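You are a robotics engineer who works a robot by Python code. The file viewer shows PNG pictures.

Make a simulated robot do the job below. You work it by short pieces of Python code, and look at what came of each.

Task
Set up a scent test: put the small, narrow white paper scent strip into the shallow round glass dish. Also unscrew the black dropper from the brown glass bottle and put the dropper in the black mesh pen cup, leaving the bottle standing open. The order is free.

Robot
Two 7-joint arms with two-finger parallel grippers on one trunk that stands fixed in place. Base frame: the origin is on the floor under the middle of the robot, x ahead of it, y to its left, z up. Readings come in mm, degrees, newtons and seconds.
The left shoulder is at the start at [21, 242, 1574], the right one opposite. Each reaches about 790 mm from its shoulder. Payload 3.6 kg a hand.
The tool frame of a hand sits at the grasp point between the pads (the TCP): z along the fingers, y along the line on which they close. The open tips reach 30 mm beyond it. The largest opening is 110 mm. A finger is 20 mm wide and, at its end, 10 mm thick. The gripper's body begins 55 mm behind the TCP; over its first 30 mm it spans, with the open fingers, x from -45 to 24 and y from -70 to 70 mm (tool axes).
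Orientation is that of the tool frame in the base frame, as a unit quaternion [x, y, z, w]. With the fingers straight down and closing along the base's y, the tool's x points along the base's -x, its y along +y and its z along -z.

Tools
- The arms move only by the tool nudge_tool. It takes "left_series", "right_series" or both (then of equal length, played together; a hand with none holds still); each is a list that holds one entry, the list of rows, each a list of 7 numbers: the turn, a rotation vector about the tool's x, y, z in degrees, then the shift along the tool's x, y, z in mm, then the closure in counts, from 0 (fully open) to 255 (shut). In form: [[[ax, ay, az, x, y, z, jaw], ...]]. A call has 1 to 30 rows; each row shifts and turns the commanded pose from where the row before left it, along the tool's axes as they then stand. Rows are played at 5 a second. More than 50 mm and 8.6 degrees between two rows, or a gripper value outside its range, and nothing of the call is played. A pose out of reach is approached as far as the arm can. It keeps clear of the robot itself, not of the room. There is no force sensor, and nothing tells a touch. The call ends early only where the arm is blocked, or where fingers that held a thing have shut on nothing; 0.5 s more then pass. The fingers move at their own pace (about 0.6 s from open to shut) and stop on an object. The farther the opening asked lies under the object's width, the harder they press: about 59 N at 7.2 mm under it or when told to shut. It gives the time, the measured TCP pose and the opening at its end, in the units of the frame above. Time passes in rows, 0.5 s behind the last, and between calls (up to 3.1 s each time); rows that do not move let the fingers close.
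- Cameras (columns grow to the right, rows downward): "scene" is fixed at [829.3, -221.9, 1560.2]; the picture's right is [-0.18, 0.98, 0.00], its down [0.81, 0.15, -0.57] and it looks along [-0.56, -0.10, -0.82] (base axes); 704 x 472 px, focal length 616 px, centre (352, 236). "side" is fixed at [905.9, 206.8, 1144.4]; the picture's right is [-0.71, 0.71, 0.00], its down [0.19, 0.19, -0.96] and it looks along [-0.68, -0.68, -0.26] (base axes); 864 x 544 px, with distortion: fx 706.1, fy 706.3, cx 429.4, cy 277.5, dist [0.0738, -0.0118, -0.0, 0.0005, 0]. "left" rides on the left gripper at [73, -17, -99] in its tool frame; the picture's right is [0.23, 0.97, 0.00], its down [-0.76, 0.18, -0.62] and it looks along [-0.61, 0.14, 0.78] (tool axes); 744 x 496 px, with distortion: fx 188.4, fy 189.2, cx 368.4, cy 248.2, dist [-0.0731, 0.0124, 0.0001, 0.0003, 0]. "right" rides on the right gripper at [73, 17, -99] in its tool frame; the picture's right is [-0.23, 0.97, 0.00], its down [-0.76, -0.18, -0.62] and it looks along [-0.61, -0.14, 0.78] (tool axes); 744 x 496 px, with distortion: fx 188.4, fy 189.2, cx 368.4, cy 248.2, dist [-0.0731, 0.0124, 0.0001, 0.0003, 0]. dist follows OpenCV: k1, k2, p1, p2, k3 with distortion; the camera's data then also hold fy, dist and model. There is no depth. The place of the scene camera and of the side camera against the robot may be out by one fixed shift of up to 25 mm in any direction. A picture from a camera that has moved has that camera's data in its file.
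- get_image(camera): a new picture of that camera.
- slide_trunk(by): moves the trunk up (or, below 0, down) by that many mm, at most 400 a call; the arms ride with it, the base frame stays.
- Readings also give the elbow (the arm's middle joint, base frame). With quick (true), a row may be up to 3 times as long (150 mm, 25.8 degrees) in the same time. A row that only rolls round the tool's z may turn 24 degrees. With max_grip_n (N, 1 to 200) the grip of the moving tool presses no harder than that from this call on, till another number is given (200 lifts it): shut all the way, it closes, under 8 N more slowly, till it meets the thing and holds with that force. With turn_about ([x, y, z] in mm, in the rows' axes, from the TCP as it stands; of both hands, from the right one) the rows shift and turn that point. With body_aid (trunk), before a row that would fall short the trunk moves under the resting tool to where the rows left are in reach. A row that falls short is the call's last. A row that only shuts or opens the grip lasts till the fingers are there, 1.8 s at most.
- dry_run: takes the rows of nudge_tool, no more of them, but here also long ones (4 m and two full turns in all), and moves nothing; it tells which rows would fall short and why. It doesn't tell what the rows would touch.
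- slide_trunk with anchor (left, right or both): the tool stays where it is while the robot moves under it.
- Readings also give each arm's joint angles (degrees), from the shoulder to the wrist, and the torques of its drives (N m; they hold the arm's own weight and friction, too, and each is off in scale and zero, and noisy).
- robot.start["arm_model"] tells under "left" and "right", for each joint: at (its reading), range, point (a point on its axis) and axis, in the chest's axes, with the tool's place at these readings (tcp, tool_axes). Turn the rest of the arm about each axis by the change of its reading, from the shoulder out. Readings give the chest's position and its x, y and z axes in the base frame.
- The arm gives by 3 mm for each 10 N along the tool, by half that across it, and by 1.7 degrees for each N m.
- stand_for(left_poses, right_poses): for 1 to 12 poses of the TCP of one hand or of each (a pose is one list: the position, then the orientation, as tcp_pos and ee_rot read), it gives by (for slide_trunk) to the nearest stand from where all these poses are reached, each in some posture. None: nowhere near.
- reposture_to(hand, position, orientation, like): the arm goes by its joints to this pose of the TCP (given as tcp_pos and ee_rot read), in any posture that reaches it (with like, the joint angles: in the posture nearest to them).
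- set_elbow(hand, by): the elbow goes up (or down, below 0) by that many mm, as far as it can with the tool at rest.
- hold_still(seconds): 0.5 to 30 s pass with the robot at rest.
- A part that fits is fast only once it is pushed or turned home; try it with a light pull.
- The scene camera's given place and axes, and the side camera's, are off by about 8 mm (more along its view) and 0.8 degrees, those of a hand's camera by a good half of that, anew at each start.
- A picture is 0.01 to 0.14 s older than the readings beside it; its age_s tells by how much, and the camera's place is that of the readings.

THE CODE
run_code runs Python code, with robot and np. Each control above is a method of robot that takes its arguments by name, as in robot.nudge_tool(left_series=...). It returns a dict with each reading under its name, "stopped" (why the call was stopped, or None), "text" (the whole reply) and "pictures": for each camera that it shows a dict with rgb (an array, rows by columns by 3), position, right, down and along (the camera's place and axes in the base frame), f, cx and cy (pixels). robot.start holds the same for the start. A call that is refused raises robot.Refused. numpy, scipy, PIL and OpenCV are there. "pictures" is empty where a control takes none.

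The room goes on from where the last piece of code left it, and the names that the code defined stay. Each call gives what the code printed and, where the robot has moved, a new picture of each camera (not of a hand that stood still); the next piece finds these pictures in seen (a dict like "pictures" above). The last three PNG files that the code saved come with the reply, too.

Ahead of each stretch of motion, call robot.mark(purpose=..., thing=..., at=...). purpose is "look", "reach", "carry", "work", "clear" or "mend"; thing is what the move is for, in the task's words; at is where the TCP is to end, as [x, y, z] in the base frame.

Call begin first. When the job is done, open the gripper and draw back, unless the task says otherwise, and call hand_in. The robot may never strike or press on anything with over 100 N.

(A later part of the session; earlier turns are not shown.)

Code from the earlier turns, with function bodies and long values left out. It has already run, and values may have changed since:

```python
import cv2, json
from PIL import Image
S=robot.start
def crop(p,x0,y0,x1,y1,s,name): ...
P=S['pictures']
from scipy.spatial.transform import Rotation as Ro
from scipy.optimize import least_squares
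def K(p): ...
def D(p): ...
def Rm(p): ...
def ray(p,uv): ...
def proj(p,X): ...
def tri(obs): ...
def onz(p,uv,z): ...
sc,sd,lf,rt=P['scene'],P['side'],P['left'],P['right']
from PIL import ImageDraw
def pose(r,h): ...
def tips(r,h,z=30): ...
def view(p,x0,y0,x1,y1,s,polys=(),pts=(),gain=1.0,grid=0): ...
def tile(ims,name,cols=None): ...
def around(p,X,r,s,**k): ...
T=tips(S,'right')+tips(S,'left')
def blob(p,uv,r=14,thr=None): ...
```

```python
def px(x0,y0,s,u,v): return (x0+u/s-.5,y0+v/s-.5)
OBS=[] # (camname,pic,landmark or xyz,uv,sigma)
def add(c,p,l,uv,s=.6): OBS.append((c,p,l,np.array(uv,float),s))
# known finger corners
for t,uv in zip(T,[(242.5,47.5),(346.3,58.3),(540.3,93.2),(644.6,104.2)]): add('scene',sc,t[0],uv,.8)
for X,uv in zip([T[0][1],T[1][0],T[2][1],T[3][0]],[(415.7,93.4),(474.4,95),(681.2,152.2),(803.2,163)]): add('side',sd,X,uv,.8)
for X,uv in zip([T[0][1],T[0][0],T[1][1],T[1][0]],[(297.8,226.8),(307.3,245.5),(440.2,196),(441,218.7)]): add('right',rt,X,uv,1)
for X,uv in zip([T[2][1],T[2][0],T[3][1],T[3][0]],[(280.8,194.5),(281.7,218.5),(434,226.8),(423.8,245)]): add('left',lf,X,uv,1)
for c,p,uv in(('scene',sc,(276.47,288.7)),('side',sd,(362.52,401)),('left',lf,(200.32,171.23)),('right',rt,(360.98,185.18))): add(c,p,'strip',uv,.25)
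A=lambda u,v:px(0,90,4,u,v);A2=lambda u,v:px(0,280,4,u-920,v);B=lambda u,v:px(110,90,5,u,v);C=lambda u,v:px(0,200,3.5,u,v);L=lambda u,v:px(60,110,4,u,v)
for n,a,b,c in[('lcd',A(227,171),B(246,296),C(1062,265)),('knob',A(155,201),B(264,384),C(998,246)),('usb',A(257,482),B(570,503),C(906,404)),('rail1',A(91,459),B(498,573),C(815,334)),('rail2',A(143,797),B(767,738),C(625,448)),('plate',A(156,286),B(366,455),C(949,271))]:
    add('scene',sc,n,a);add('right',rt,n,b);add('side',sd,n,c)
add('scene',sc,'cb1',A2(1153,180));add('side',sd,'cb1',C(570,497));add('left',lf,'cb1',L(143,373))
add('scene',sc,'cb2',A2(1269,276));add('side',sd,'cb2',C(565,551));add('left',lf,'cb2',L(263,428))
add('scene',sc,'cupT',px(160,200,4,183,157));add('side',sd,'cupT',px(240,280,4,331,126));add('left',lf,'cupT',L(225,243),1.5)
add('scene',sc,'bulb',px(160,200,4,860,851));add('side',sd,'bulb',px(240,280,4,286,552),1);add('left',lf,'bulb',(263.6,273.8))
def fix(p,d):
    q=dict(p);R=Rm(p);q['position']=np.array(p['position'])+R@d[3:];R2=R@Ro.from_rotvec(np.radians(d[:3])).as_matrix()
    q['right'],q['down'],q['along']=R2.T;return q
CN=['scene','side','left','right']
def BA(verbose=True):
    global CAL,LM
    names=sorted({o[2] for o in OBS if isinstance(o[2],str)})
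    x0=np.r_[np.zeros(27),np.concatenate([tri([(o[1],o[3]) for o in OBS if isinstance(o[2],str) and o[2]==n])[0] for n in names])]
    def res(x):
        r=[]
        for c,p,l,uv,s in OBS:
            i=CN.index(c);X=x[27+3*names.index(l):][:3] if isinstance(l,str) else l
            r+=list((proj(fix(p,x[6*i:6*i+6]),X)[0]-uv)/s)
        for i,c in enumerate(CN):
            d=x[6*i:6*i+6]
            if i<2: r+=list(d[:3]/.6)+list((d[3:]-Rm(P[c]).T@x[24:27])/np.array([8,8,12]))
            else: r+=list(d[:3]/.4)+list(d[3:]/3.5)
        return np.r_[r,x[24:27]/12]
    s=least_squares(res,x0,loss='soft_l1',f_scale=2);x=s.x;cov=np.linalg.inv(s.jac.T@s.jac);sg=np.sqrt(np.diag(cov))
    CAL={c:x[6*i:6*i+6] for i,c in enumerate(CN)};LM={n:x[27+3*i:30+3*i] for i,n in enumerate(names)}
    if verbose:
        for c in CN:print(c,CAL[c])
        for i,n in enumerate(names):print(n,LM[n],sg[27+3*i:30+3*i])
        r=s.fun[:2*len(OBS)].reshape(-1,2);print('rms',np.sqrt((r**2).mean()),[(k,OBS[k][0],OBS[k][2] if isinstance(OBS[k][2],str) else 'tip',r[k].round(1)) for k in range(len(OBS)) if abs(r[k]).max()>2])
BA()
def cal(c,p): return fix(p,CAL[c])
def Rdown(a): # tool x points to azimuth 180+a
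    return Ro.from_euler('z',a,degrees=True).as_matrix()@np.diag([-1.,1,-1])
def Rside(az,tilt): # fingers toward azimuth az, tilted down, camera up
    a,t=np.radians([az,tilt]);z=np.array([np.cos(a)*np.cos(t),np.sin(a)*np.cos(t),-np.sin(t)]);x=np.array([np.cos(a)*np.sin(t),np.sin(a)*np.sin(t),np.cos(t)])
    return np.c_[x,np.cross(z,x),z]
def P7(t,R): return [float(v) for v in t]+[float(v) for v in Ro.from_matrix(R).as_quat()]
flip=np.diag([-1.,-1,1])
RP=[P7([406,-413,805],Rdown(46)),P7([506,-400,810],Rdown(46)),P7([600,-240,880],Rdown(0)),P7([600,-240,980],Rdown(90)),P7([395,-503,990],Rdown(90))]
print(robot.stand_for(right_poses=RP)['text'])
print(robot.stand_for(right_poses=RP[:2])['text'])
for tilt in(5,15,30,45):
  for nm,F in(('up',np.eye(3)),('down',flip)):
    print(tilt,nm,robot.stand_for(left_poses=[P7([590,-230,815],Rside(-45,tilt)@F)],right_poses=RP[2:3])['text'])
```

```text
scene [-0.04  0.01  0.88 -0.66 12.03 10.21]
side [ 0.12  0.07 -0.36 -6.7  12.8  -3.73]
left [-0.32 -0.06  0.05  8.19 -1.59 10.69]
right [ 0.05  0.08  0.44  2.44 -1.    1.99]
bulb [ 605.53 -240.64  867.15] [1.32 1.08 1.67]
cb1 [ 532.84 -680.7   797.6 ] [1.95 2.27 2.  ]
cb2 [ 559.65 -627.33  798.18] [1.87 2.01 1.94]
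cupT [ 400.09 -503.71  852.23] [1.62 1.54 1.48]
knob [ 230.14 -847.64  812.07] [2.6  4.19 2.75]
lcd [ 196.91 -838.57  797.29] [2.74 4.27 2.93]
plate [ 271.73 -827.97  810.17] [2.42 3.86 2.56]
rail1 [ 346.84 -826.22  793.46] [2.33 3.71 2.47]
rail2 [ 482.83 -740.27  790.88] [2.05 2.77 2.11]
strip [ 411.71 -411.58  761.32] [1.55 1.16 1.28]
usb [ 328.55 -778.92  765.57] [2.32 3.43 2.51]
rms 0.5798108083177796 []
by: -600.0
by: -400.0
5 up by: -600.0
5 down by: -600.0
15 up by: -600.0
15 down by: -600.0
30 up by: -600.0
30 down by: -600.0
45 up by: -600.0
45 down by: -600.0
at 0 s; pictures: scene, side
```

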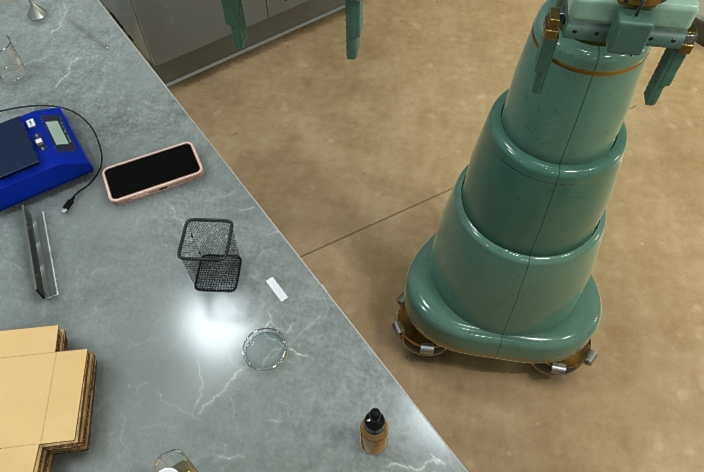

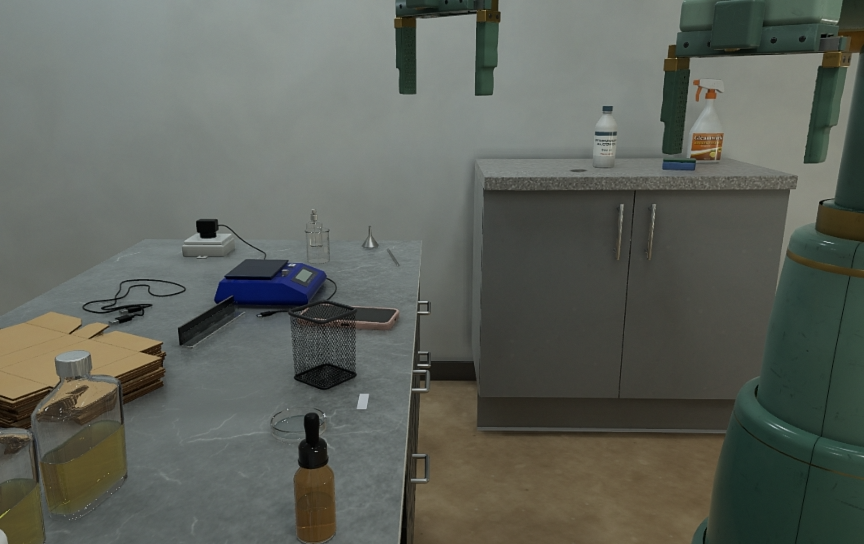

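```python
AM=S['arm_model']
def FK(h,q):
    m=AM[h];R=np.eye(3);t=np.zeros(3);pts=[]
    for i in range(7):
        p=np.array(m['point'][i]);a=np.array(m['axis'][i]);a=a/np.linalg.norm(a)
        pts.append(R@p+t);Ri=Ro.from_rotvec(a*np.radians(q[i]-m['at'][i])).as_matrix()
        t=t+R@(p-Ri@p);R=R@Ri
    return R@np.array(m['tcp'])+t,R@np.array(m['tool_axes']).T,np.array(pts)
def IK(h,t,R,q0,cz):
    rg=np.array(AM[h]['range']);q0=np.clip(q0,rg[:,0]+.1,rg[:,1]-.1)
    def f(q):
        a,b,_=FK(h,q);return np.r_[a+[0,0,cz]-t,300*Ro.from_matrix(b@R.T).as_rotvec(),.02*(q-q0)]
    s=least_squares(f,q0,bounds=(rg[:,0],rg[:,1]));return s.x,np.linalg.norm(s.fun[:6]),FK(h,s.x)[2][3]+[0,0,cz]
for h in('left','right'):
    q=np.array(AM[h]['at']);q[3]=2;p=FK(h,q)[2];print(h,np.linalg.norm(p[5]-p[1]))
scc,sdc=cal('scene',sc),cal('side',sd)
ZT=761
def circ(c,r,z,n=40):a=np.linspace(0,2*np.pi,n,endpoint=False);return np.c_[c[0]+r*np.cos(a),c[1]+r*np.sin(a),np.full(n,z)]
Bt=LM['bulb'][:2]
bp=[circ(Bt,r,ZT+z) for r,z in((17.5,2),(17.5,63),(12,73),(11.5,86),(6,106))]
dish=onz(scc,px(160,200,4,420,595),ZT+14);print(dish,onz(sdc,px(240,280,4,234,562),ZT+14))
dp=[circ(dish,30,ZT+14),circ(dish,30,ZT)]
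tile([view(sdc,260,395,350,544,6,polys=bp+dp,gain=1.5),view(scc,340,390,410,472,8,polys=bp,gain=1.3),view(scc,230,315,300,385,8,polys=dp)],'a.png')
for uv in[(170,92),(300,256),(466,470)]:print(onz(scc,uv,ZT))
print(tri([(cal('left',lf),(286.5,274)),(cal('right',rt),(438,257))]),tri([(cal('left',lf),(276,274)),(cal('right',rt),(427.5,259))]),tri([(cal('left',lf),(294,281)),(cal('right',rt),(447,261))]),onz(cal('left',lf),(311,273.5),ZT))
for cz in(1075,1025,975,925):
    print(cz)
    for tilt in(5,15):print(' L',IK('left',np.array([595,-231,800]),Rside(-42,tilt),np.array(AM['left']['at']),cz))
    for z in(865,960):print(' R',IK('right',np.array([605,-241,z]),Rdown(0),np.array(AM['right']['at']),cz))
    print(' Rs',IK('right',np.array([412,-412,791]),Rdown(46),np.array(AM['right']['at']),cz))
```

```text
left 600.8708097397506
right 600.9164724753085
[ 511.82 -402.33  775.  ] [ 512.01 -400.86  775.  ]
[  36.32 -703.71  761.  ]
[ 350.64 -389.39  761.  ]
[ 622.56 -122.57  761.  ]
(array([ 704.4, -218.8,  772.9]), [[0.0, 0.3], [-0.1, -0.3]]) (array([ 709.2, -253.3,  772.4]), [[-0.0, -0.5], [0.2, 0.5]]) (array([ 719.6, -191.6,  784. ]), [[0.0, 0.3], [-0.1, -0.3]]) [ 694.62 -142.09  761.  ]
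1075
 L (array([ 59.21, -23.  , -89.18,  23.5 ,  91.51,  19.7 , 146.44]), np.float64(13.62653679141844), array([256.76,  93.29, 934.52]))
 L (array([ 62.63, -23.  , -89.44,  25.5 , 142.25,  11.11, 103.26]), np.float64(7.411695893043908), array([264.66,  93.29, 948.78]))
 R (array([  75.55,   13.74,  -47.2 ,   38.53,   94.57, -126.26,   59.88]), np.float64(0.03631375851822304), array([ 322.93, -294.76, 1017.7 ]))
 R (array([  86.13,   12.47,  -47.76,   34.74,  106.01, -139.74,   68.11]), np.float64(0.03668171315898657), array([ 329.49, -287.67, 1074.09]))
 Rs (array([  38.8 ,   61.91,  -39.26,   97.96,  108.74, -117.9 ,   18.52]), np.float64(0.008969136062046544), array([ 139.47, -507.94,  962.37]))
1025
 L (array([ 55.29, -23.  , -60.23,  31.08, 102.71,   8.7 , 111.24]), np.float64(0.08247411589303773), array([255.82,  96.82, 879.34]))
 L (array([ 51.25, -23.  , -40.73,  37.94,  35.28, -16.76, 172.  ]), np.float64(24.736789743220562), array([251.62, 102.6 , 867.44]))
 R (array([  80.65,   13.72,  -47.63,   38.21,  101.25, -133.89,   65.12]), np.float64(0.03409059438164799), array([ 326.88, -294.47,  994.7 ]))
 R (array([  93.42,    8.35,  -43.99,   24.96,  104.68, -144.35,   67.03]), np.float64(0.05847126367736456), array([ 329.39, -266.66, 1064.9 ]))
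 Rs (array([  45.74,   64.07,  -40.41,  100.15,  118.14, -125.97,   24.92]), np.float64(0.010702467047099828), array([ 144.99, -513.7 ,  934.23]))
975
 L (array([ 48.81, -23.  , -37.73,  45.29,  29.09, -12.3 , 172.  ]), np.float64(18.727085333804556), array([245.69, 103.68, 808.15]))
 L (array([ 52.23, -23.  , -35.87,  44.44,  36.39, -25.38, 172.  ]), np.float64(33.309803903374174), array([255.83, 104.38, 822.2 ]))
 R (array([  86.79,   12.22,  -47.67,   34.13,  106.36, -140.33,   68.3 ]), np.float64(0.03735427148179988), array([ 329.67, -286.39,  977.66]))
 R (array([ 102.38,    3.27,  -37.59,   11.26,   95.44, -143.37,   60.36]), np.float64(6.884822585749741), array([ 319.84, -241.42, 1064.92]))
 Rs (array([  55.07,   65.64,  -43.8 ,  100.76,  128.39, -134.01,   31.6 ]), np.float64(0.014424870169940525), array([ 152.23, -517.28,  908.45]))
925
 L (array([ 50.82, -23.  , -34.65,  50.71,  32.18, -20.23, 172.  ]), np.float64(27.119360101137186), array([252.36, 104.85, 766.57]))
 L (array([ 55.95, -23.  , -33.63,  46.91,  40.13, -31.3 , 172.  ]), np.float64(43.98752496942149), array([265.92, 105.25, 788.16]))
 R (array([  94.37,    7.62,  -43.06,   23.19,  103.43, -144.33,   66.16]), np.float64(0.06800180290218683), array([ 328.92, -263.01,  970.36]))
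 R (array([ 106.8 ,    3.02,  -34.73,   11.15,   98.76, -150.89,   66.22]), np.float64(20.787029115204913), array([ 311.73, -241.24, 1038.59]))
 Rs (array([  67.02,   66.55,  -50.02,   99.79,  139.26, -141.79,   38.33]), np.float64(0.019965754064568533), array([ 160.1 , -518.7 ,  886.18]))
at 0 s; pictures: a.png
```

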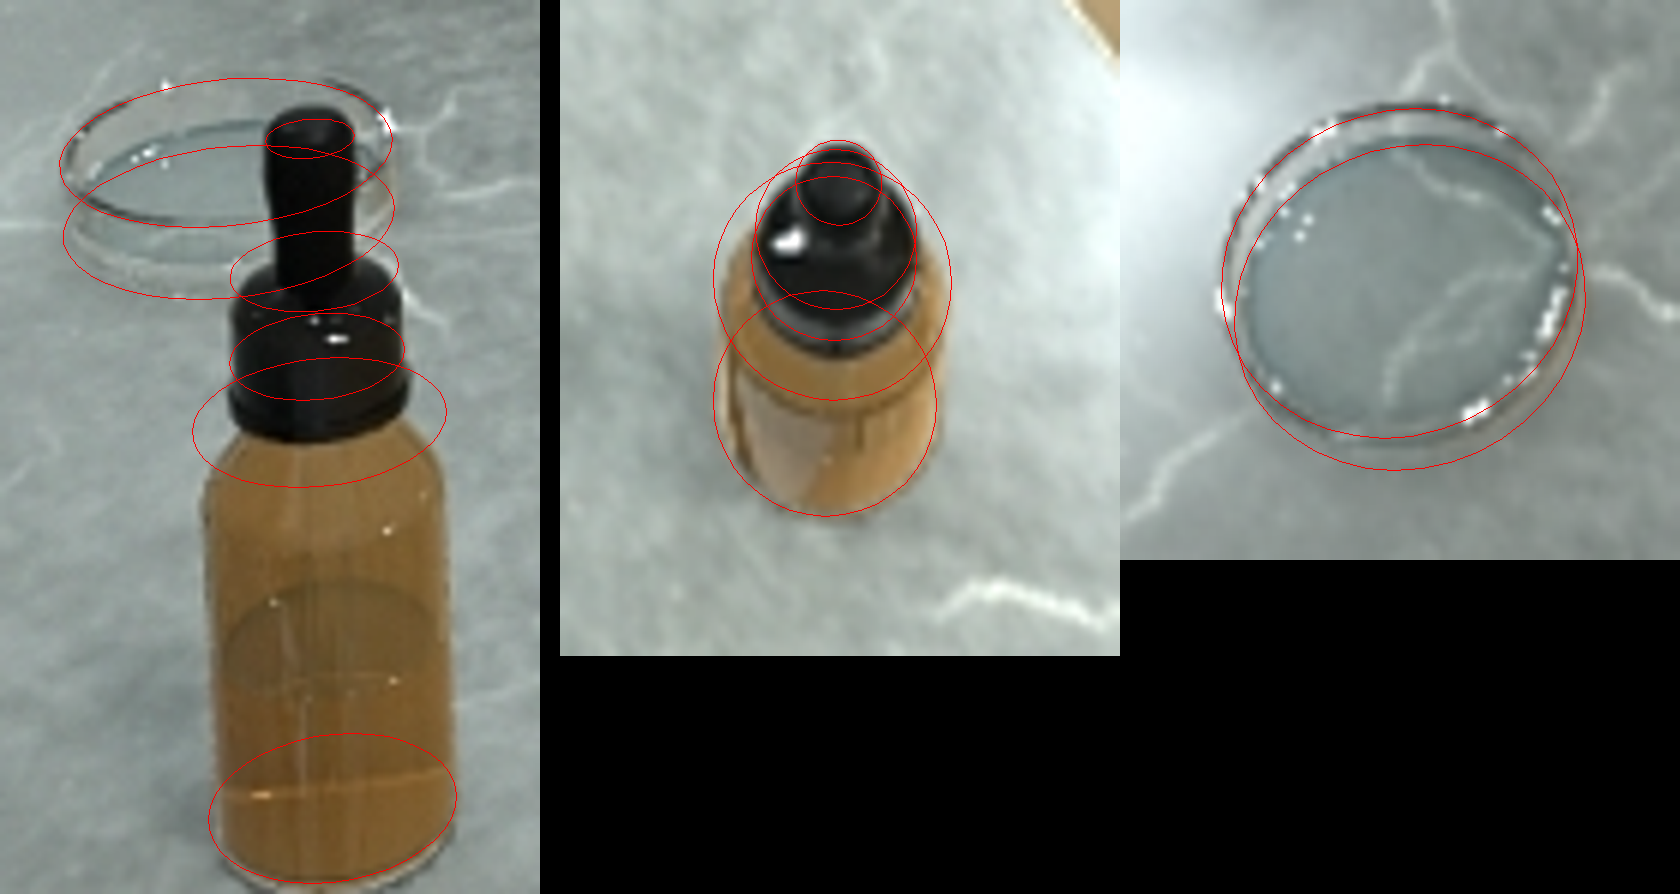

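```python
def IKm(h,t,R,q0,cz):
    rg=np.array(AM[h]['range']);q0=np.clip(q0,rg[:,0]+1,rg[:,1]-1)
    def f(q):
        a,b,_=FK(h,q);return np.r_[a+[0,0,cz]-t,300*Ro.from_matrix(b@R.T).as_rotvec(),.005*(q-q0),5/(q-rg[:,0]+2),5/(rg[:,1]-q+2)]
    s=least_squares(f,q0,bounds=(rg[:,0],rg[:,1]),max_nfev=80);return s.x.round(),round(np.linalg.norm(s.fun[:6]),1),(FK(h,s.x)[2][3]+[0,0,cz]).round()
for cz in(1010,):
  for az in(-60,-45,-30,-20):
    for tilt in(10,25):
        R=Rside(az,tilt);t=np.r_[Bt,ZT+36]-R[:,2]*15
        print(cz,az,tilt,'up',IKm('left',t,R,np.array([55,-15,-60,45,100,-30,100.]),cz))
        print('           dn',IKm('left',t,R@flip,np.array([55,-15,-60,45,20,-30,20.]),cz))
for az in(-45,-30,-20):
    R=Rside(az,12);t=np.r_[Bt,ZT+36]-R[:,2]*15
    print(az,robot.stand_for(left_poses=[P7(t,R)])['text'])
for z in(860,930,960):print(z,robot.stand_for(right_poses=[P7(np.r_[Bt,z],Rdown(0))])['text'])
```

```text
1010 -60 10 up (array([ 66., -21., -71.,  21., 155., -21.,  89.]), np.float64(0.6), array([280., 103., 906.]))
           dn (array([ 66., -21., -71.,  21., 154., -21., -91.]), np.float64(0.6), array([280., 103., 905.]))
1010 -60 25 up (array([ 75., -22., -90.,  21., 130., -24., 137.]), np.float64(1.5), array([288.,  96., 941.]))
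           dn (array([ 75., -22., -89.,  21., 128., -24., -42.]), np.float64(1.5), array([288.,  97., 940.]))
1010 -45 10 up (array([ 69., -17., -93.,  38., 147.,  15., 103.]), np.float64(0.0), array([290., 122., 906.]))
           dn (array([ 64., -18., -78.,  38., -16., -12.,  82.]), np.float64(0.0), array([281., 121., 887.]))
1010 -45 25 up (array([  93.,  -23., -140.,   42.,  164.,    8.,  149.]), np.float64(20.3), array([ 300.,  103., 1001.]))
           dn (array([ 74., -19., -88.,  36.,  50., -23.,  40.]), np.float64(0.1), array([293., 112., 931.]))
1010 -30 10 up (array([ 66., -23., -90.,  37., 150.,  36.,  86.]), np.float64(0.9), array([273.,  95., 900.]))
           dn (array([ 67., -23., -90.,  37., -11., -36., 105.]), np.float64(0.9), array([273.,  95., 900.]))
1010 -30 25 up (array([ 58., -23., -59.,  46., 164.,  47.,  34.]), np.float64(17.1), array([262.,  97., 874.]))
           dn (array([ 73., -23., -90.,  38.,  29., -40.,  77.]), np.float64(4.0), array([284.,  93., 931.]))
1010 -20 10 up (array([ 66., -23., -90.,  41., 149.,  52.,  81.]), np.float64(17.8), array([271.,  93., 898.]))
           dn (array([ 66., -23., -90.,  41.,  -4., -52., 108.]), np.float64(17.8), array([271.,  93., 898.]))
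1010 -20 25 up (array([ 65., -23., -75.,  44., 164.,  56.,  52.]), np.float64(23.3), array([272.,  94., 899.]))
           dn (array([ 73., -23., -90.,  42.,  26., -54.,  90.]), np.float64(20.3), array([283.,  93., 929.]))
-45 by: -600.0
-30 by: -600.0
-20 by: -600.0
860 by: -600.0
930 by: -600.0
960 by: -600.0
at 0 s; pictures: scene, side
```

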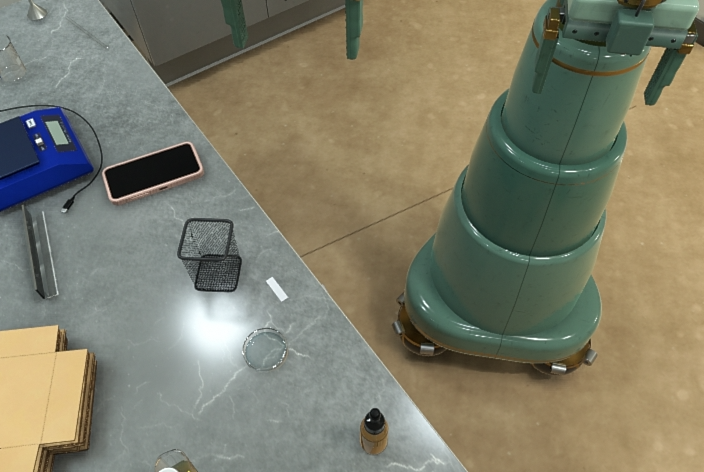

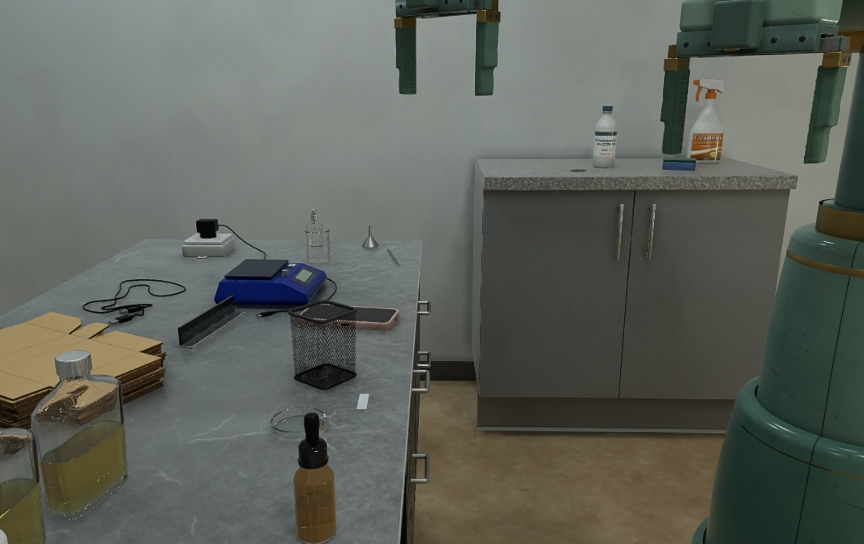

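```python
def show(r):
    print('t',r['time'],'stopped',r['stopped'],'chest',r['chest position'],r['chest axes'][2])
    for h in('left','right'):print(h,r[h+'_tcp_pos'],r[h+'_ee_rot'],'w',r[h+'_width'],'q',r[h+'_joint angles'],'tq',r[h+'_joint torques'],'el',r[h+'_elbow'])
robot.mark(purpose='reach',thing='white paper scent strip',at=[317,-372,903])
r=robot.slide_trunk(by=-250);show(r)
RL=Rside(-45,20);tL=np.r_[Bt,ZT+30]-RL[:,2]*15
print(robot.stand_for(left_poses=[P7(tL,RL)]*2,right_poses=[P7(np.r_[Bt,z],Rdown(0)) for z in(860,940)])['text'])
```

```text
t 3.6 stopped None chest [19.4, -0.4, 1324.2] [0.0526, -0.0002, 0.9986]
left [280.8, -48.9, 852.6] [0.001, 1.0, -0.001, 0.0] w 110.0 q [16.0, -4.4, -57.0, 88.5, 51.4, -123.1, 100.8] tq [9.84, -4.57, 0.45, 7.71, -0.11, 0.06, 0.13] el [124.0, 195.5, 1028.2]
right [315.8, -373.6, 903.6] [0.0, 1.0, 0.0, -0.001] w 110.3 q [20.2, 69.1, -49.8, 112.2, 82.2, -84.2, 64.1] tq [6.93, 9.51, 6.36, 2.11, 0.07, 0.13, 0.13] el [95.3, -525.7, 1202.6]
by: -400.0
at 4 s; pictures: scene, right, left, side
```

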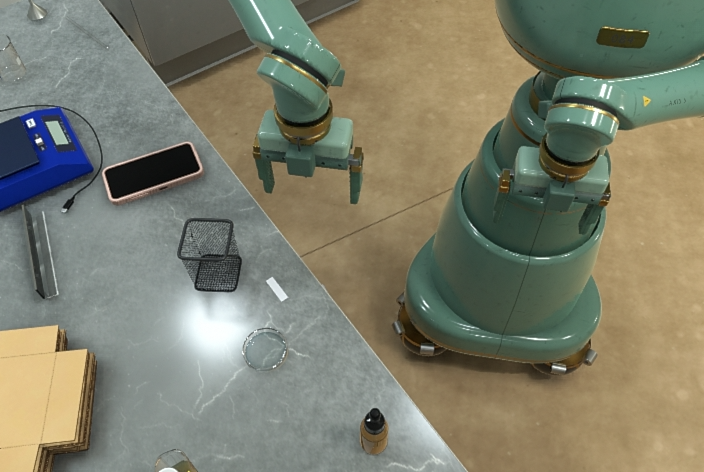

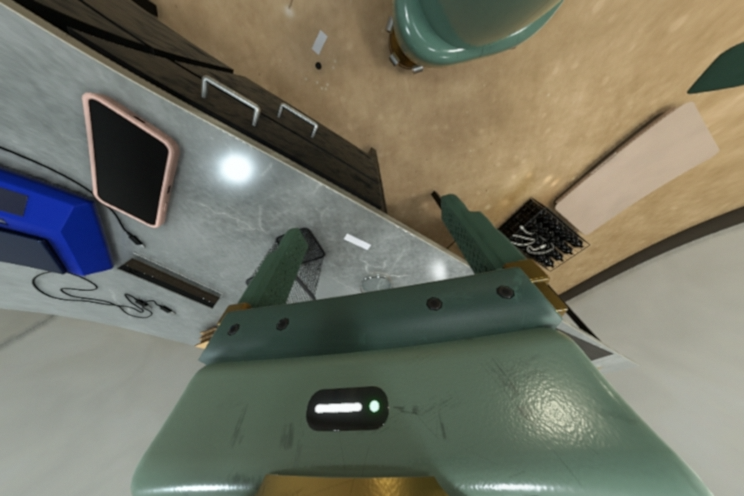

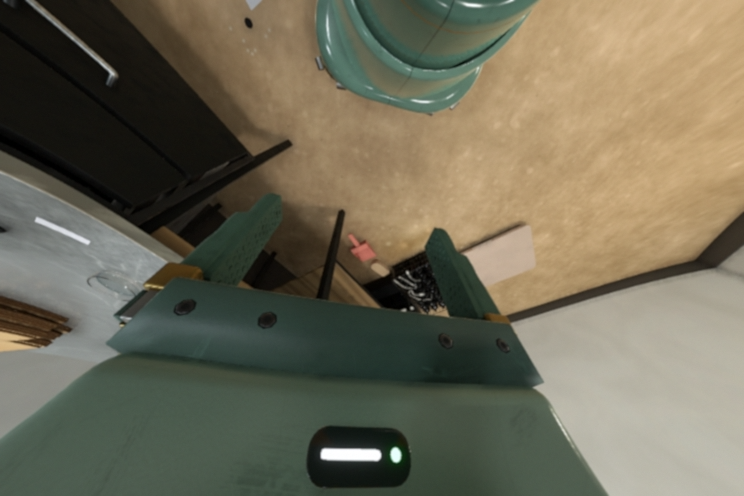

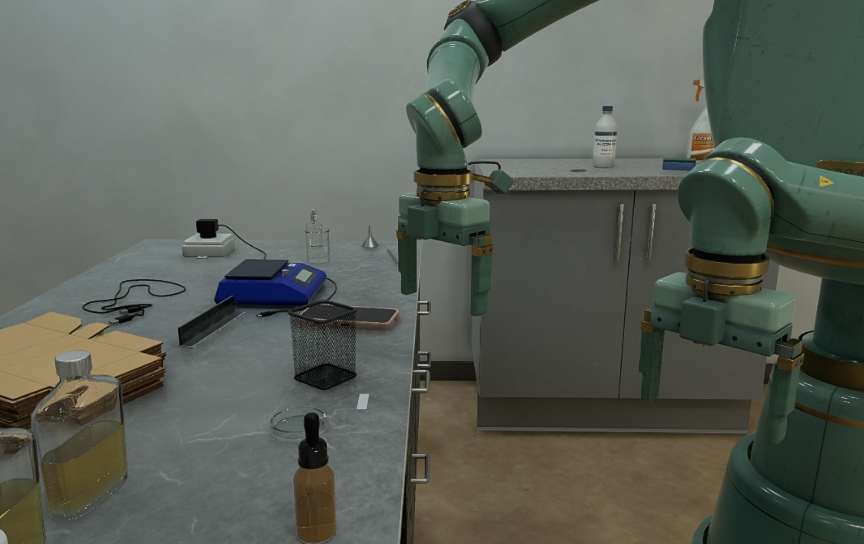

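```python
r1=r;P1=dict(seen)
robot.mark(purpose='reach',thing='white paper scent strip',at=[316,-374,904])
r=robot.slide_trunk(by=-310,anchor='right');show(r)
T1=tips(r1,'right')+tips(r1,'left')
tile([around(cal(c,P1[c]),t.mean(0),24,8,polys=[t],grid=10,gain=1.4) for c in('scene','side') for t in T1],'a.png',4)
for c in('left','right'):
    u=proj(cal(c,P1[c]),LM['strip'])[0];b=blob(P1[c],u,36);W=np.array([onz(cal(c,P1[c]),v,LM['strip'][2]) for v in b[::9]])[:,:2];print(c,u,cv2.minAreaRect(W.astype(np.float32)))
print(robot.stand_for(left_poses=[P7(tL,RL)]*2,right_poses=[P7(np.r_[Bt,z],Rdown(0)) for z in(860,940)])['text'])
```

```text
t 7.4 stopped None chest [83.4, -0.2, 1103.3] [0.2331, -0.0002, 0.9725]
left [280.8, -50.2, 631.2] [0.001, 1.0, -0.001, 0.0] w 110.0 q [16.1, -3.5, -59.0, 97.7, 46.1, -127.8, 104.8] tq [5.82, -4.47, -0.78, 7.68, -0.13, 0.05, 0.11] el [133.1, 199.7, 789.2]
right [315.9, -373.1, 905.1] [0.0, 1.0, 0.0, 0.0] w 110.3 q [39.2, 104.9, -33.6, 142.3, 119.1, -89.6, 70.8] tq [4.29, 9.42, 5.71, -1.33, 0.07, -0.01, 0.13] el [98.5, -545.8, 1162.9]
left [ 62.94 230.91] ((412.1351318359375, -409.79437255859375), (42.851043701171875, 13.386761665344238), 45.030757904052734)
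right [357.71 240.63] ((413.295654296875, -412.7665100097656), (43.28642654418945, 12.645866394042969), 45.473506927490234)
by: -100.0
at 7 s; pictures: scene, left, side, a.png
```

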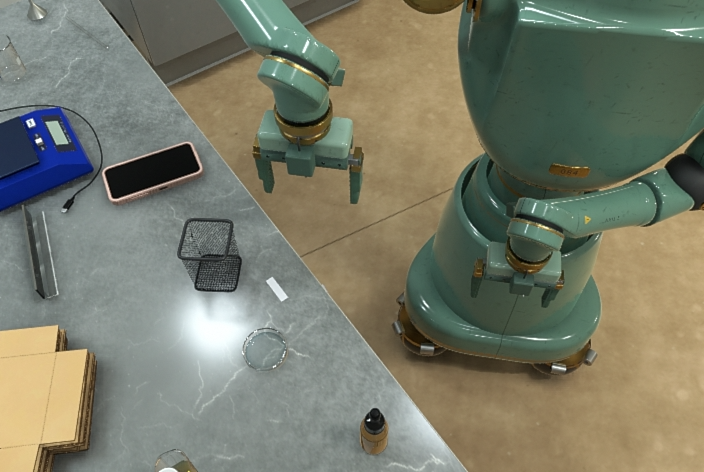

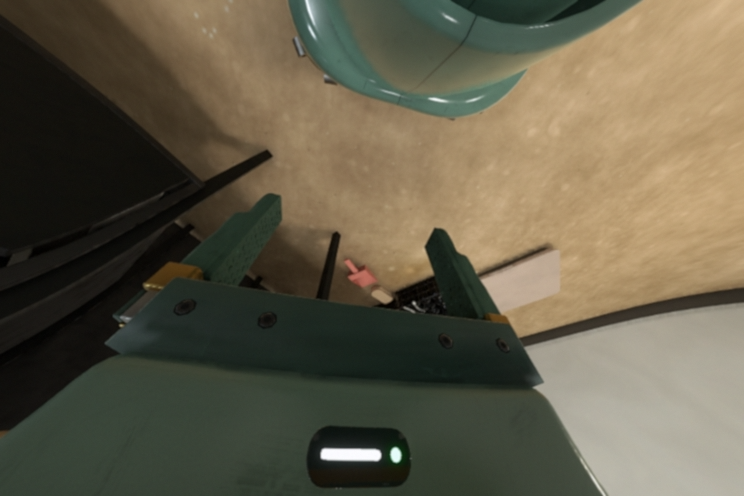

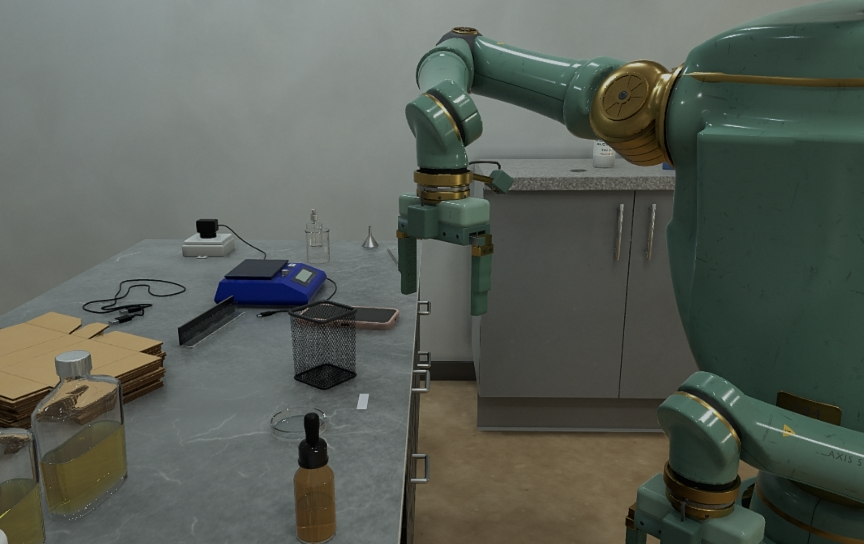

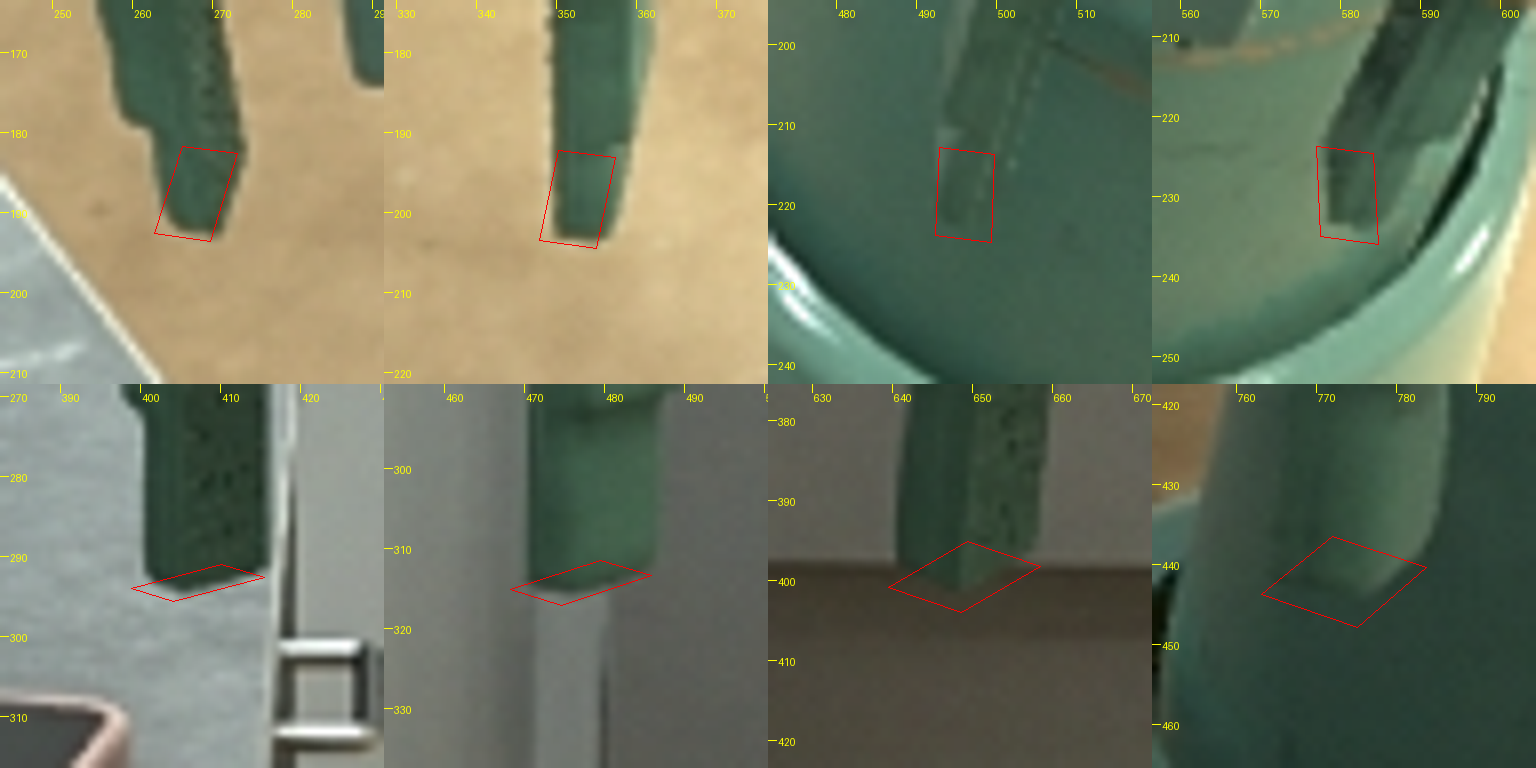

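```python
print(r['text'][:400])
for t,uv in zip([T1[0],T1[1],T1[3]],[(271,192.8),(349.3,202.6),(578.4,233)]): add('scene',P1['scene'],t[0],uv,.7)
for X,uv in zip([T1[0][1],T1[1][0],T1[2][1],T1[2][0]],[(416.1,291.4),(470.3,314.2),(658,396),(648.2,401.6)]): add('side',P1['side'],X,uv,.7)
def stripfit(c,p,r=36,z=None):
    z=LM['strip'][2] if z is None else z
    pc=cal(c,p);u=proj(pc,LM['strip'])[0];b=blob(p,u,r);W=np.array([onz(pc,v,z) for v in b[::11]])[:,:2];m=cv2.minAreaRect(W.astype(np.float32));return m,proj(pc,[m[0][0],m[0][1],z])[0]
for c in('left','right'): add(c,P1[c],'strip',stripfit(c,P1[c])[1],.4)
BA()
def jaw(w): return int(np.clip(round(255*(1-w/110)),0,255))
CMD={h:pose(r,h) for h in('left','right')};JAW={'left':0,'right':0}
def torows(start,poses):
    t,R=start;rows=[]
    for t2,R2,j in poses:
        rows.append([float(v) for v in np.r_[np.degrees(Ro.from_matrix(R.T@R2).as_rotvec()),R.T@(t2-t)]]+[int(j)]);t,R=t2,R2
    return rows
from scipy.special import comb
def curve(start,ctrl,R1,n,j,ease=True,rot=(0,1),roll=None):
    t0,R0=start;C=np.array([t0]+[np.array(c,float) for c in ctrl]);m=len(C)-1
    u=np.linspace(0,1,400);X=sum(comb(m,i)*((1-u)**(m-i)*u**i)[:,None]*C[i] for i in range(m+1))
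    d=np.r_[0,np.cumsum(np.linalg.norm(np.diff(X,axis=0),axis=1))];d=d/d[-1] if d[-1]>1e-6 else u
    rv=Ro.from_matrix(R0.T@R1).as_rotvec() if roll is None else np.radians([0,0,roll]);out=[]
    for k in range(1,n+1):
        s=k/n
        if ease:s=.3*s+.7*(3*s*s-2*s**3)
        a=np.clip((s-rot[0])/(rot[1]-rot[0]),0,1)
        out.append((np.array([np.interp(s,d,X[:,i]) for i in range(3)]),R0@Ro.from_rotvec(rv*a).as_matrix(),j))
    return out
def dry(**k): return robot.dry_run(**{h+'_series':[torows(CMD[h],p)] for h,p in k.items()})['text']
def go(opts={},**k):
    global r
    r=robot.nudge_tool(**{h+'_series':[torows(CMD[h],p)] for h,p in k.items()},**opts)
    for h,p in k.items():
        CMD[h]=p[-1][:2];JAW[h]=p[-1][2];t,R=pose(r,h);print(h,'err',t-CMD[h][0],np.degrees(Ro.from_matrix(CMD[h][1].T@R).as_rotvec()))
    show(r);return r
st=LM['strip'];ZT=st[2]
p1=curve(CMD['right'],[[st[0],st[1],900],[st[0],st[1],ZT+55]],Rdown(45.5),10,jaw(28),rot=(0,.8))
print(dry(right=p1))
print(dry(right=[p1[-1],(np.r_[st[:2],ZT+28],Rdown(45.5),190),(np.r_[512,-402,ZT+60],Rdown(45.5),190),(np.r_[Bt,940],Rdown(0),190),(np.r_[Bt,860],Rdown(0),190)]))
for az,tilt in((-45,20),(-50,20),(-55,20),(-50,12)):
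    RL=Rside(az,tilt);tL=np.r_[Bt,ZT+30]-RL[:,2]*15
    print(az,tilt,dry(left=[(np.array([400,-40,800.]),Rside(az,45)@flip,0),(tL-RL[:,2]*80,RL@flip,0),(tL,RL@flip,0)]))
```

```text
time: 7.4
left_tcp_pos: [280.8, -50.2, 631.2]
left_ee_rot: [0.001, 1.0, -0.001, 0.0]
left_width: 110.0
left_joint angles: [16.1, -3.5, -59.0, 97.7, 46.1, -127.8, 104.8]
left_joint torques: [5.82, -4.47, -0.78, 7.68, -0.13, 0.05, 0.11]
left_elbow: [133.1, 199.7, 789.2]
right_tcp_pos: [315.9, -373.1, 905.1]
right_ee_rot: [0.0, 1.0, 0.0, 0.0]
right_width: 110.3
right_joint angles: [39.2, 104.9, -33.6
scene [-0.46 -0.16  0.94  0.76  7.43  7.77]
side [-0.24  0.03 -0.11 -7.42  8.37 -7.59]
left [-0.62 -0.13  0.08  8.32 -2.36 10.78]
right [-0.19 -0.06  0.49  2.92 -1.78  2.28]
bulb [ 607.65 -241.19  867.95] [0.81 0.94 1.27]
cb1 [ 535.06 -683.53  796.88] [1.24 1.58 1.5 ]
cb2 [ 562.01 -629.83  797.76] [1.15 1.44 1.44]
cupT [ 401.47 -505.39  851.19] [1.16 1.16 1.17]
knob [ 230.21 -852.07  808.75] [1.97 2.75 2.03]
lcd [ 196.8  -843.06  793.56] [2.05 2.79 2.14]
plate [ 272.17 -832.12  807.25] [1.82 2.55 1.9 ]
rail1 [ 347.83 -830.33  791.01] [1.73 2.49 1.85]
rail2 [ 484.74 -743.6   789.62] [1.4  1.9  1.57]
strip [ 413.86 -412.9   760.1 ] [0.68 0.59 0.64]
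usb [ 329.67 -782.71  762.85] [1.67 2.26 1.84]
rms 0.638395367165436 []
every row is in reach
every row is in reach
-45 20 every row is in reach
-50 20 every row is in reach
-55 20 every row is in reach
-50 12 every row is in reach
at 7 s; pictures: scene, side
```

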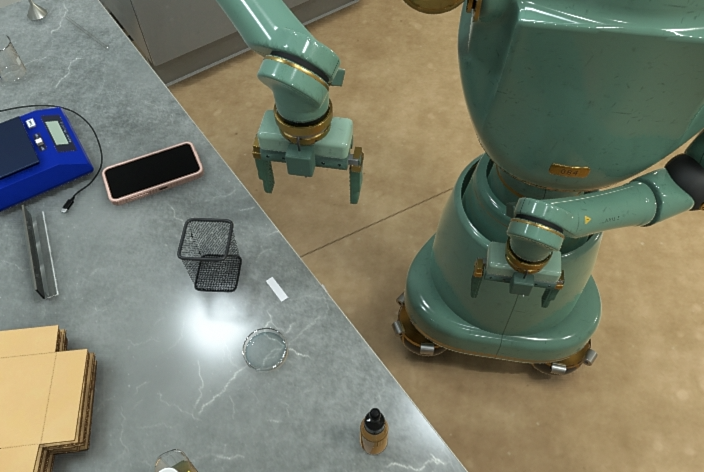

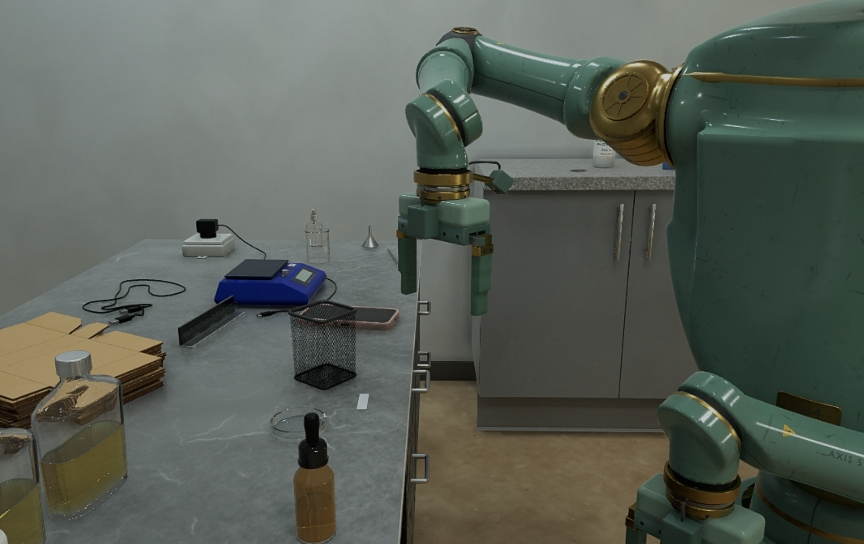

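```python
robot.mark(purpose='reach',thing='white paper scent strip',at=[st[0],st[1],ZT+30])
p1=curve(CMD['right'],[[st[0],st[1],900],[st[0],st[1],ZT+48]],Rdown(45.5),10,jaw(26),rot=(0,.8))
go(right=p1);print(r['pictures'].keys())
def pic(c): return robot.get_image(camera=c)['pictures'][c]
def look(h,X,rs=(40,50,70),extra=(),name='a.png',gain=1.3):
    global PP
    PP={c:pic(c) for c in('scene','side',h)}
    tile([around(cal(c,PP[c]),X,q,300/q,polys=tips(r,h)+list(extra),grid=20,gain=gain) for c,q in zip(PP,rs)],name)
def rect(c,a,l,w,z):
    u=np.array([np.cos(np.radians(a)),np.sin(np.radians(a)),0]);v=np.array([-u[1],u[0],0]);c=np.r_[c[:2],z]
    return np.array([c+i*u*l/2+j*v*w/2 for i,j in((1,1),(1,-1),(-1,-1),(-1,1))])
look('right',st+[0,0,10],extra=[rect(st,45.5,43,12,ZT)])
print(stripfit('right',PP['right'],60))
```

```text
right err [ 2.14 -1.2  -1.2 ] [ 0.    0.   -0.04]
t 10.0 stopped None chest [83.4, -0.3, 1103.3] [0.233, -0.0002, 0.9725]
left [280.8, -50.2, 630.7] [0.001, 1.0, -0.001, 0.0] w 110.0 q [16.2, -3.5, -59.0, 97.6, 46.0, -127.7, 104.7] tq [5.5, -5.08, -0.28, 8.02, -0.08, 0.01, 0.14] el [132.7, 199.6, 787.9]
right [416.0, -414.1, 806.9] [-0.387, 0.922, 0.0, 0.0] w 26.1 q [31.5, 75.7, -28.5, 115.6, 106.8, -105.5, 19.4] tq [7.74, 11.66, 7.59, 1.47, 0.08, 0.08, 0.19] el [157.6, -541.9, 1019.4]
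dict_keys([])
(((411.4241027832031, -411.86163330078125), (43.12744903564453, 11.87705135345459), 45.85078048706055), array([368.96, 210.72]))
at 10 s; pictures: scene, right, side, a.png
```

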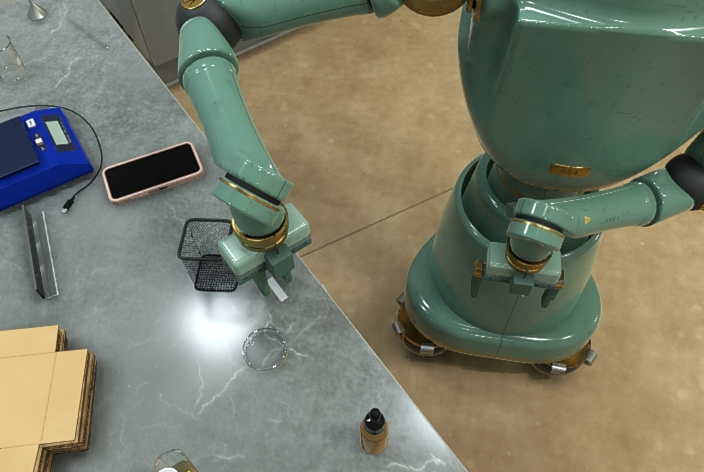

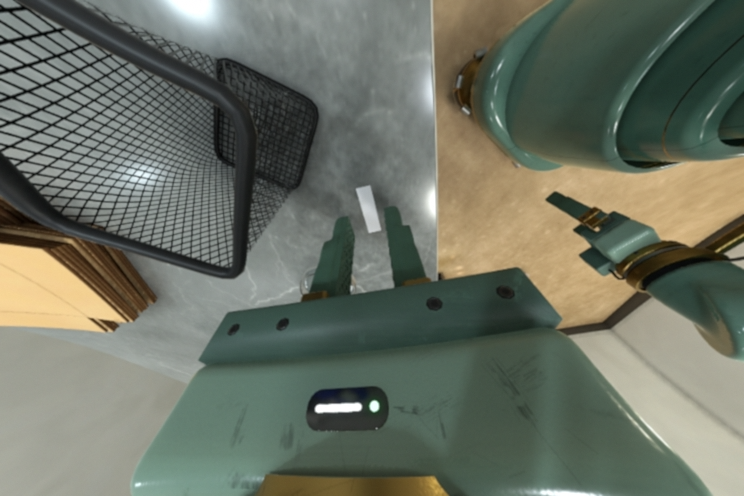

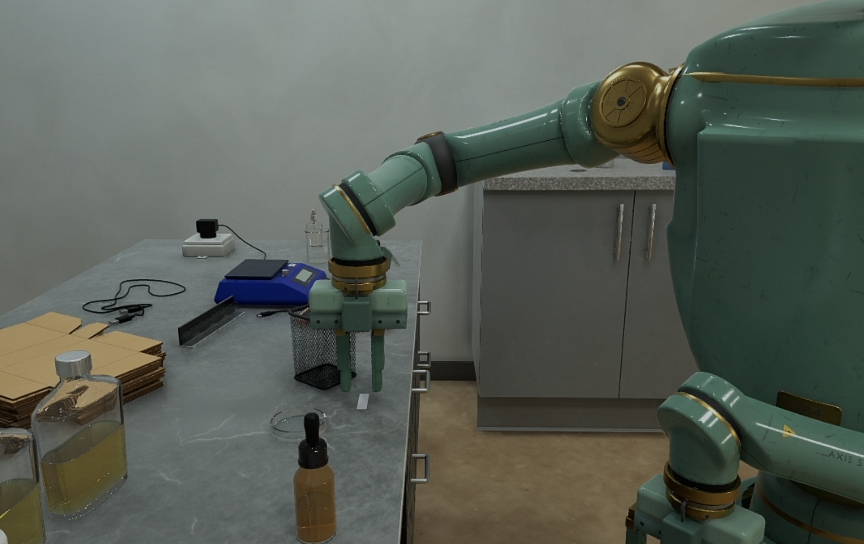

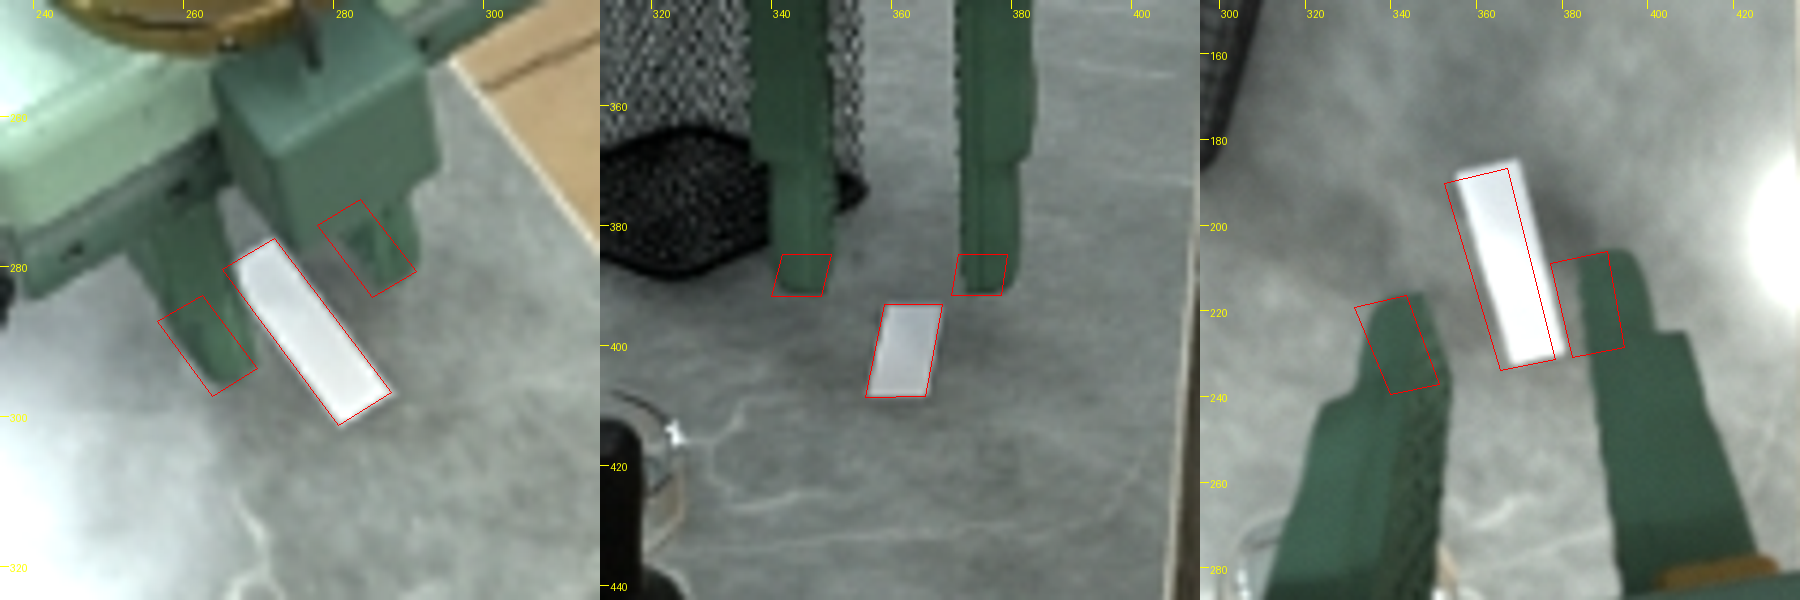

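```python
def avg(c,n=4):
    ps=[pic(c) for _ in range(n)];q=dict(ps[-1]);q['rgb']=np.mean([p['rgb'] for p in ps],0);return q
def track(a,b,box,m=30):
    x0,y0,x1,y1=box;g=lambda p:np.asarray(p['rgb']).astype(np.float32)
    R=cv2.matchTemplate(g(b)[y0-m:y1+m,x0-m:x1+m],g(a)[y0:y1,x0:x1],cv2.TM_CCOEFF_NORMED);_,v,_,(x,y)=cv2.minMaxLoc(R)
    W=np.array([[1,0,x0+x-m],[0,1,y0+y-m]],np.float32)
    v,W=cv2.findTransformECC(g(a)[y0:y1,x0:x1].mean(2),g(b).mean(2),W,cv2.MOTION_TRANSLATION,(3,100,1e-6),None,1)
    return np.array([W[0,2]-x0,W[1,2]-y0]),v
H0={c:avg(c) for c in('side','right')};r0=r;c0=CMD['right'][0].copy()
t,R=CMD['right'];tg=t+R[:,1]*.8;tg[2]=789.3
go(right=curve(CMD['right'],[tg],R,6,JAW['right']))
H1={c:avg(c) for c in('side','right')}
def chk(H):
    pc=cal('side',H['side']);o=np.array([25,25,85.])
    print('seen',track(H0['side'],H['side'],(332,262,384,322)),'expected',proj(pc,CMD['right'][0]+o)[0]-proj(pc,c0+o)[0],'px/mm',proj(pc,c0+o-[0,0,1])[0]-proj(pc,c0+o)[0])
chk(H1)
tile([view(H1['side'],330,375,395,425,12,gain=1.5,grid=10),view(H1['right'],320,185,420,262,8,grid=10)],'a.png')
```

```text
right err [1.31 1.24 0.8 ] [ 0.15 -0.06 -0.04]
t 11.5 stopped None chest [83.2, 0.2, 1103.4] [0.2328, 0.0002, 0.9725]
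left [280.7, -49.9, 630.7] [0.001, 1.0, -0.001, 0.0] w 110.0 q [16.2, -3.5, -59.0, 97.6, 46.0, -127.6, 104.7] tq [5.93, -4.62, -0.38, 7.75, -0.05, 0.06, 0.11] el [132.7, 199.6, 787.9]
right [414.6, -411.1, 790.1] [-0.387, 0.922, -0.001, 0.001] w 26.1 q [29.6, 74.3, -29.0, 114.7, 103.4, -103.2, 18.2] tq [6.28, 9.84, 4.94, 0.58, 0.16, -0.16, 0.09] el [155.1, -536.9, 1013.7]
seen (array([ 2.35, 14.64], dtype=float32), 0.9465786900597762) expected [ 1.12 15.76] px/mm [0.02 0.84]
at 12 s; pictures: scene, right, side, a.png
```

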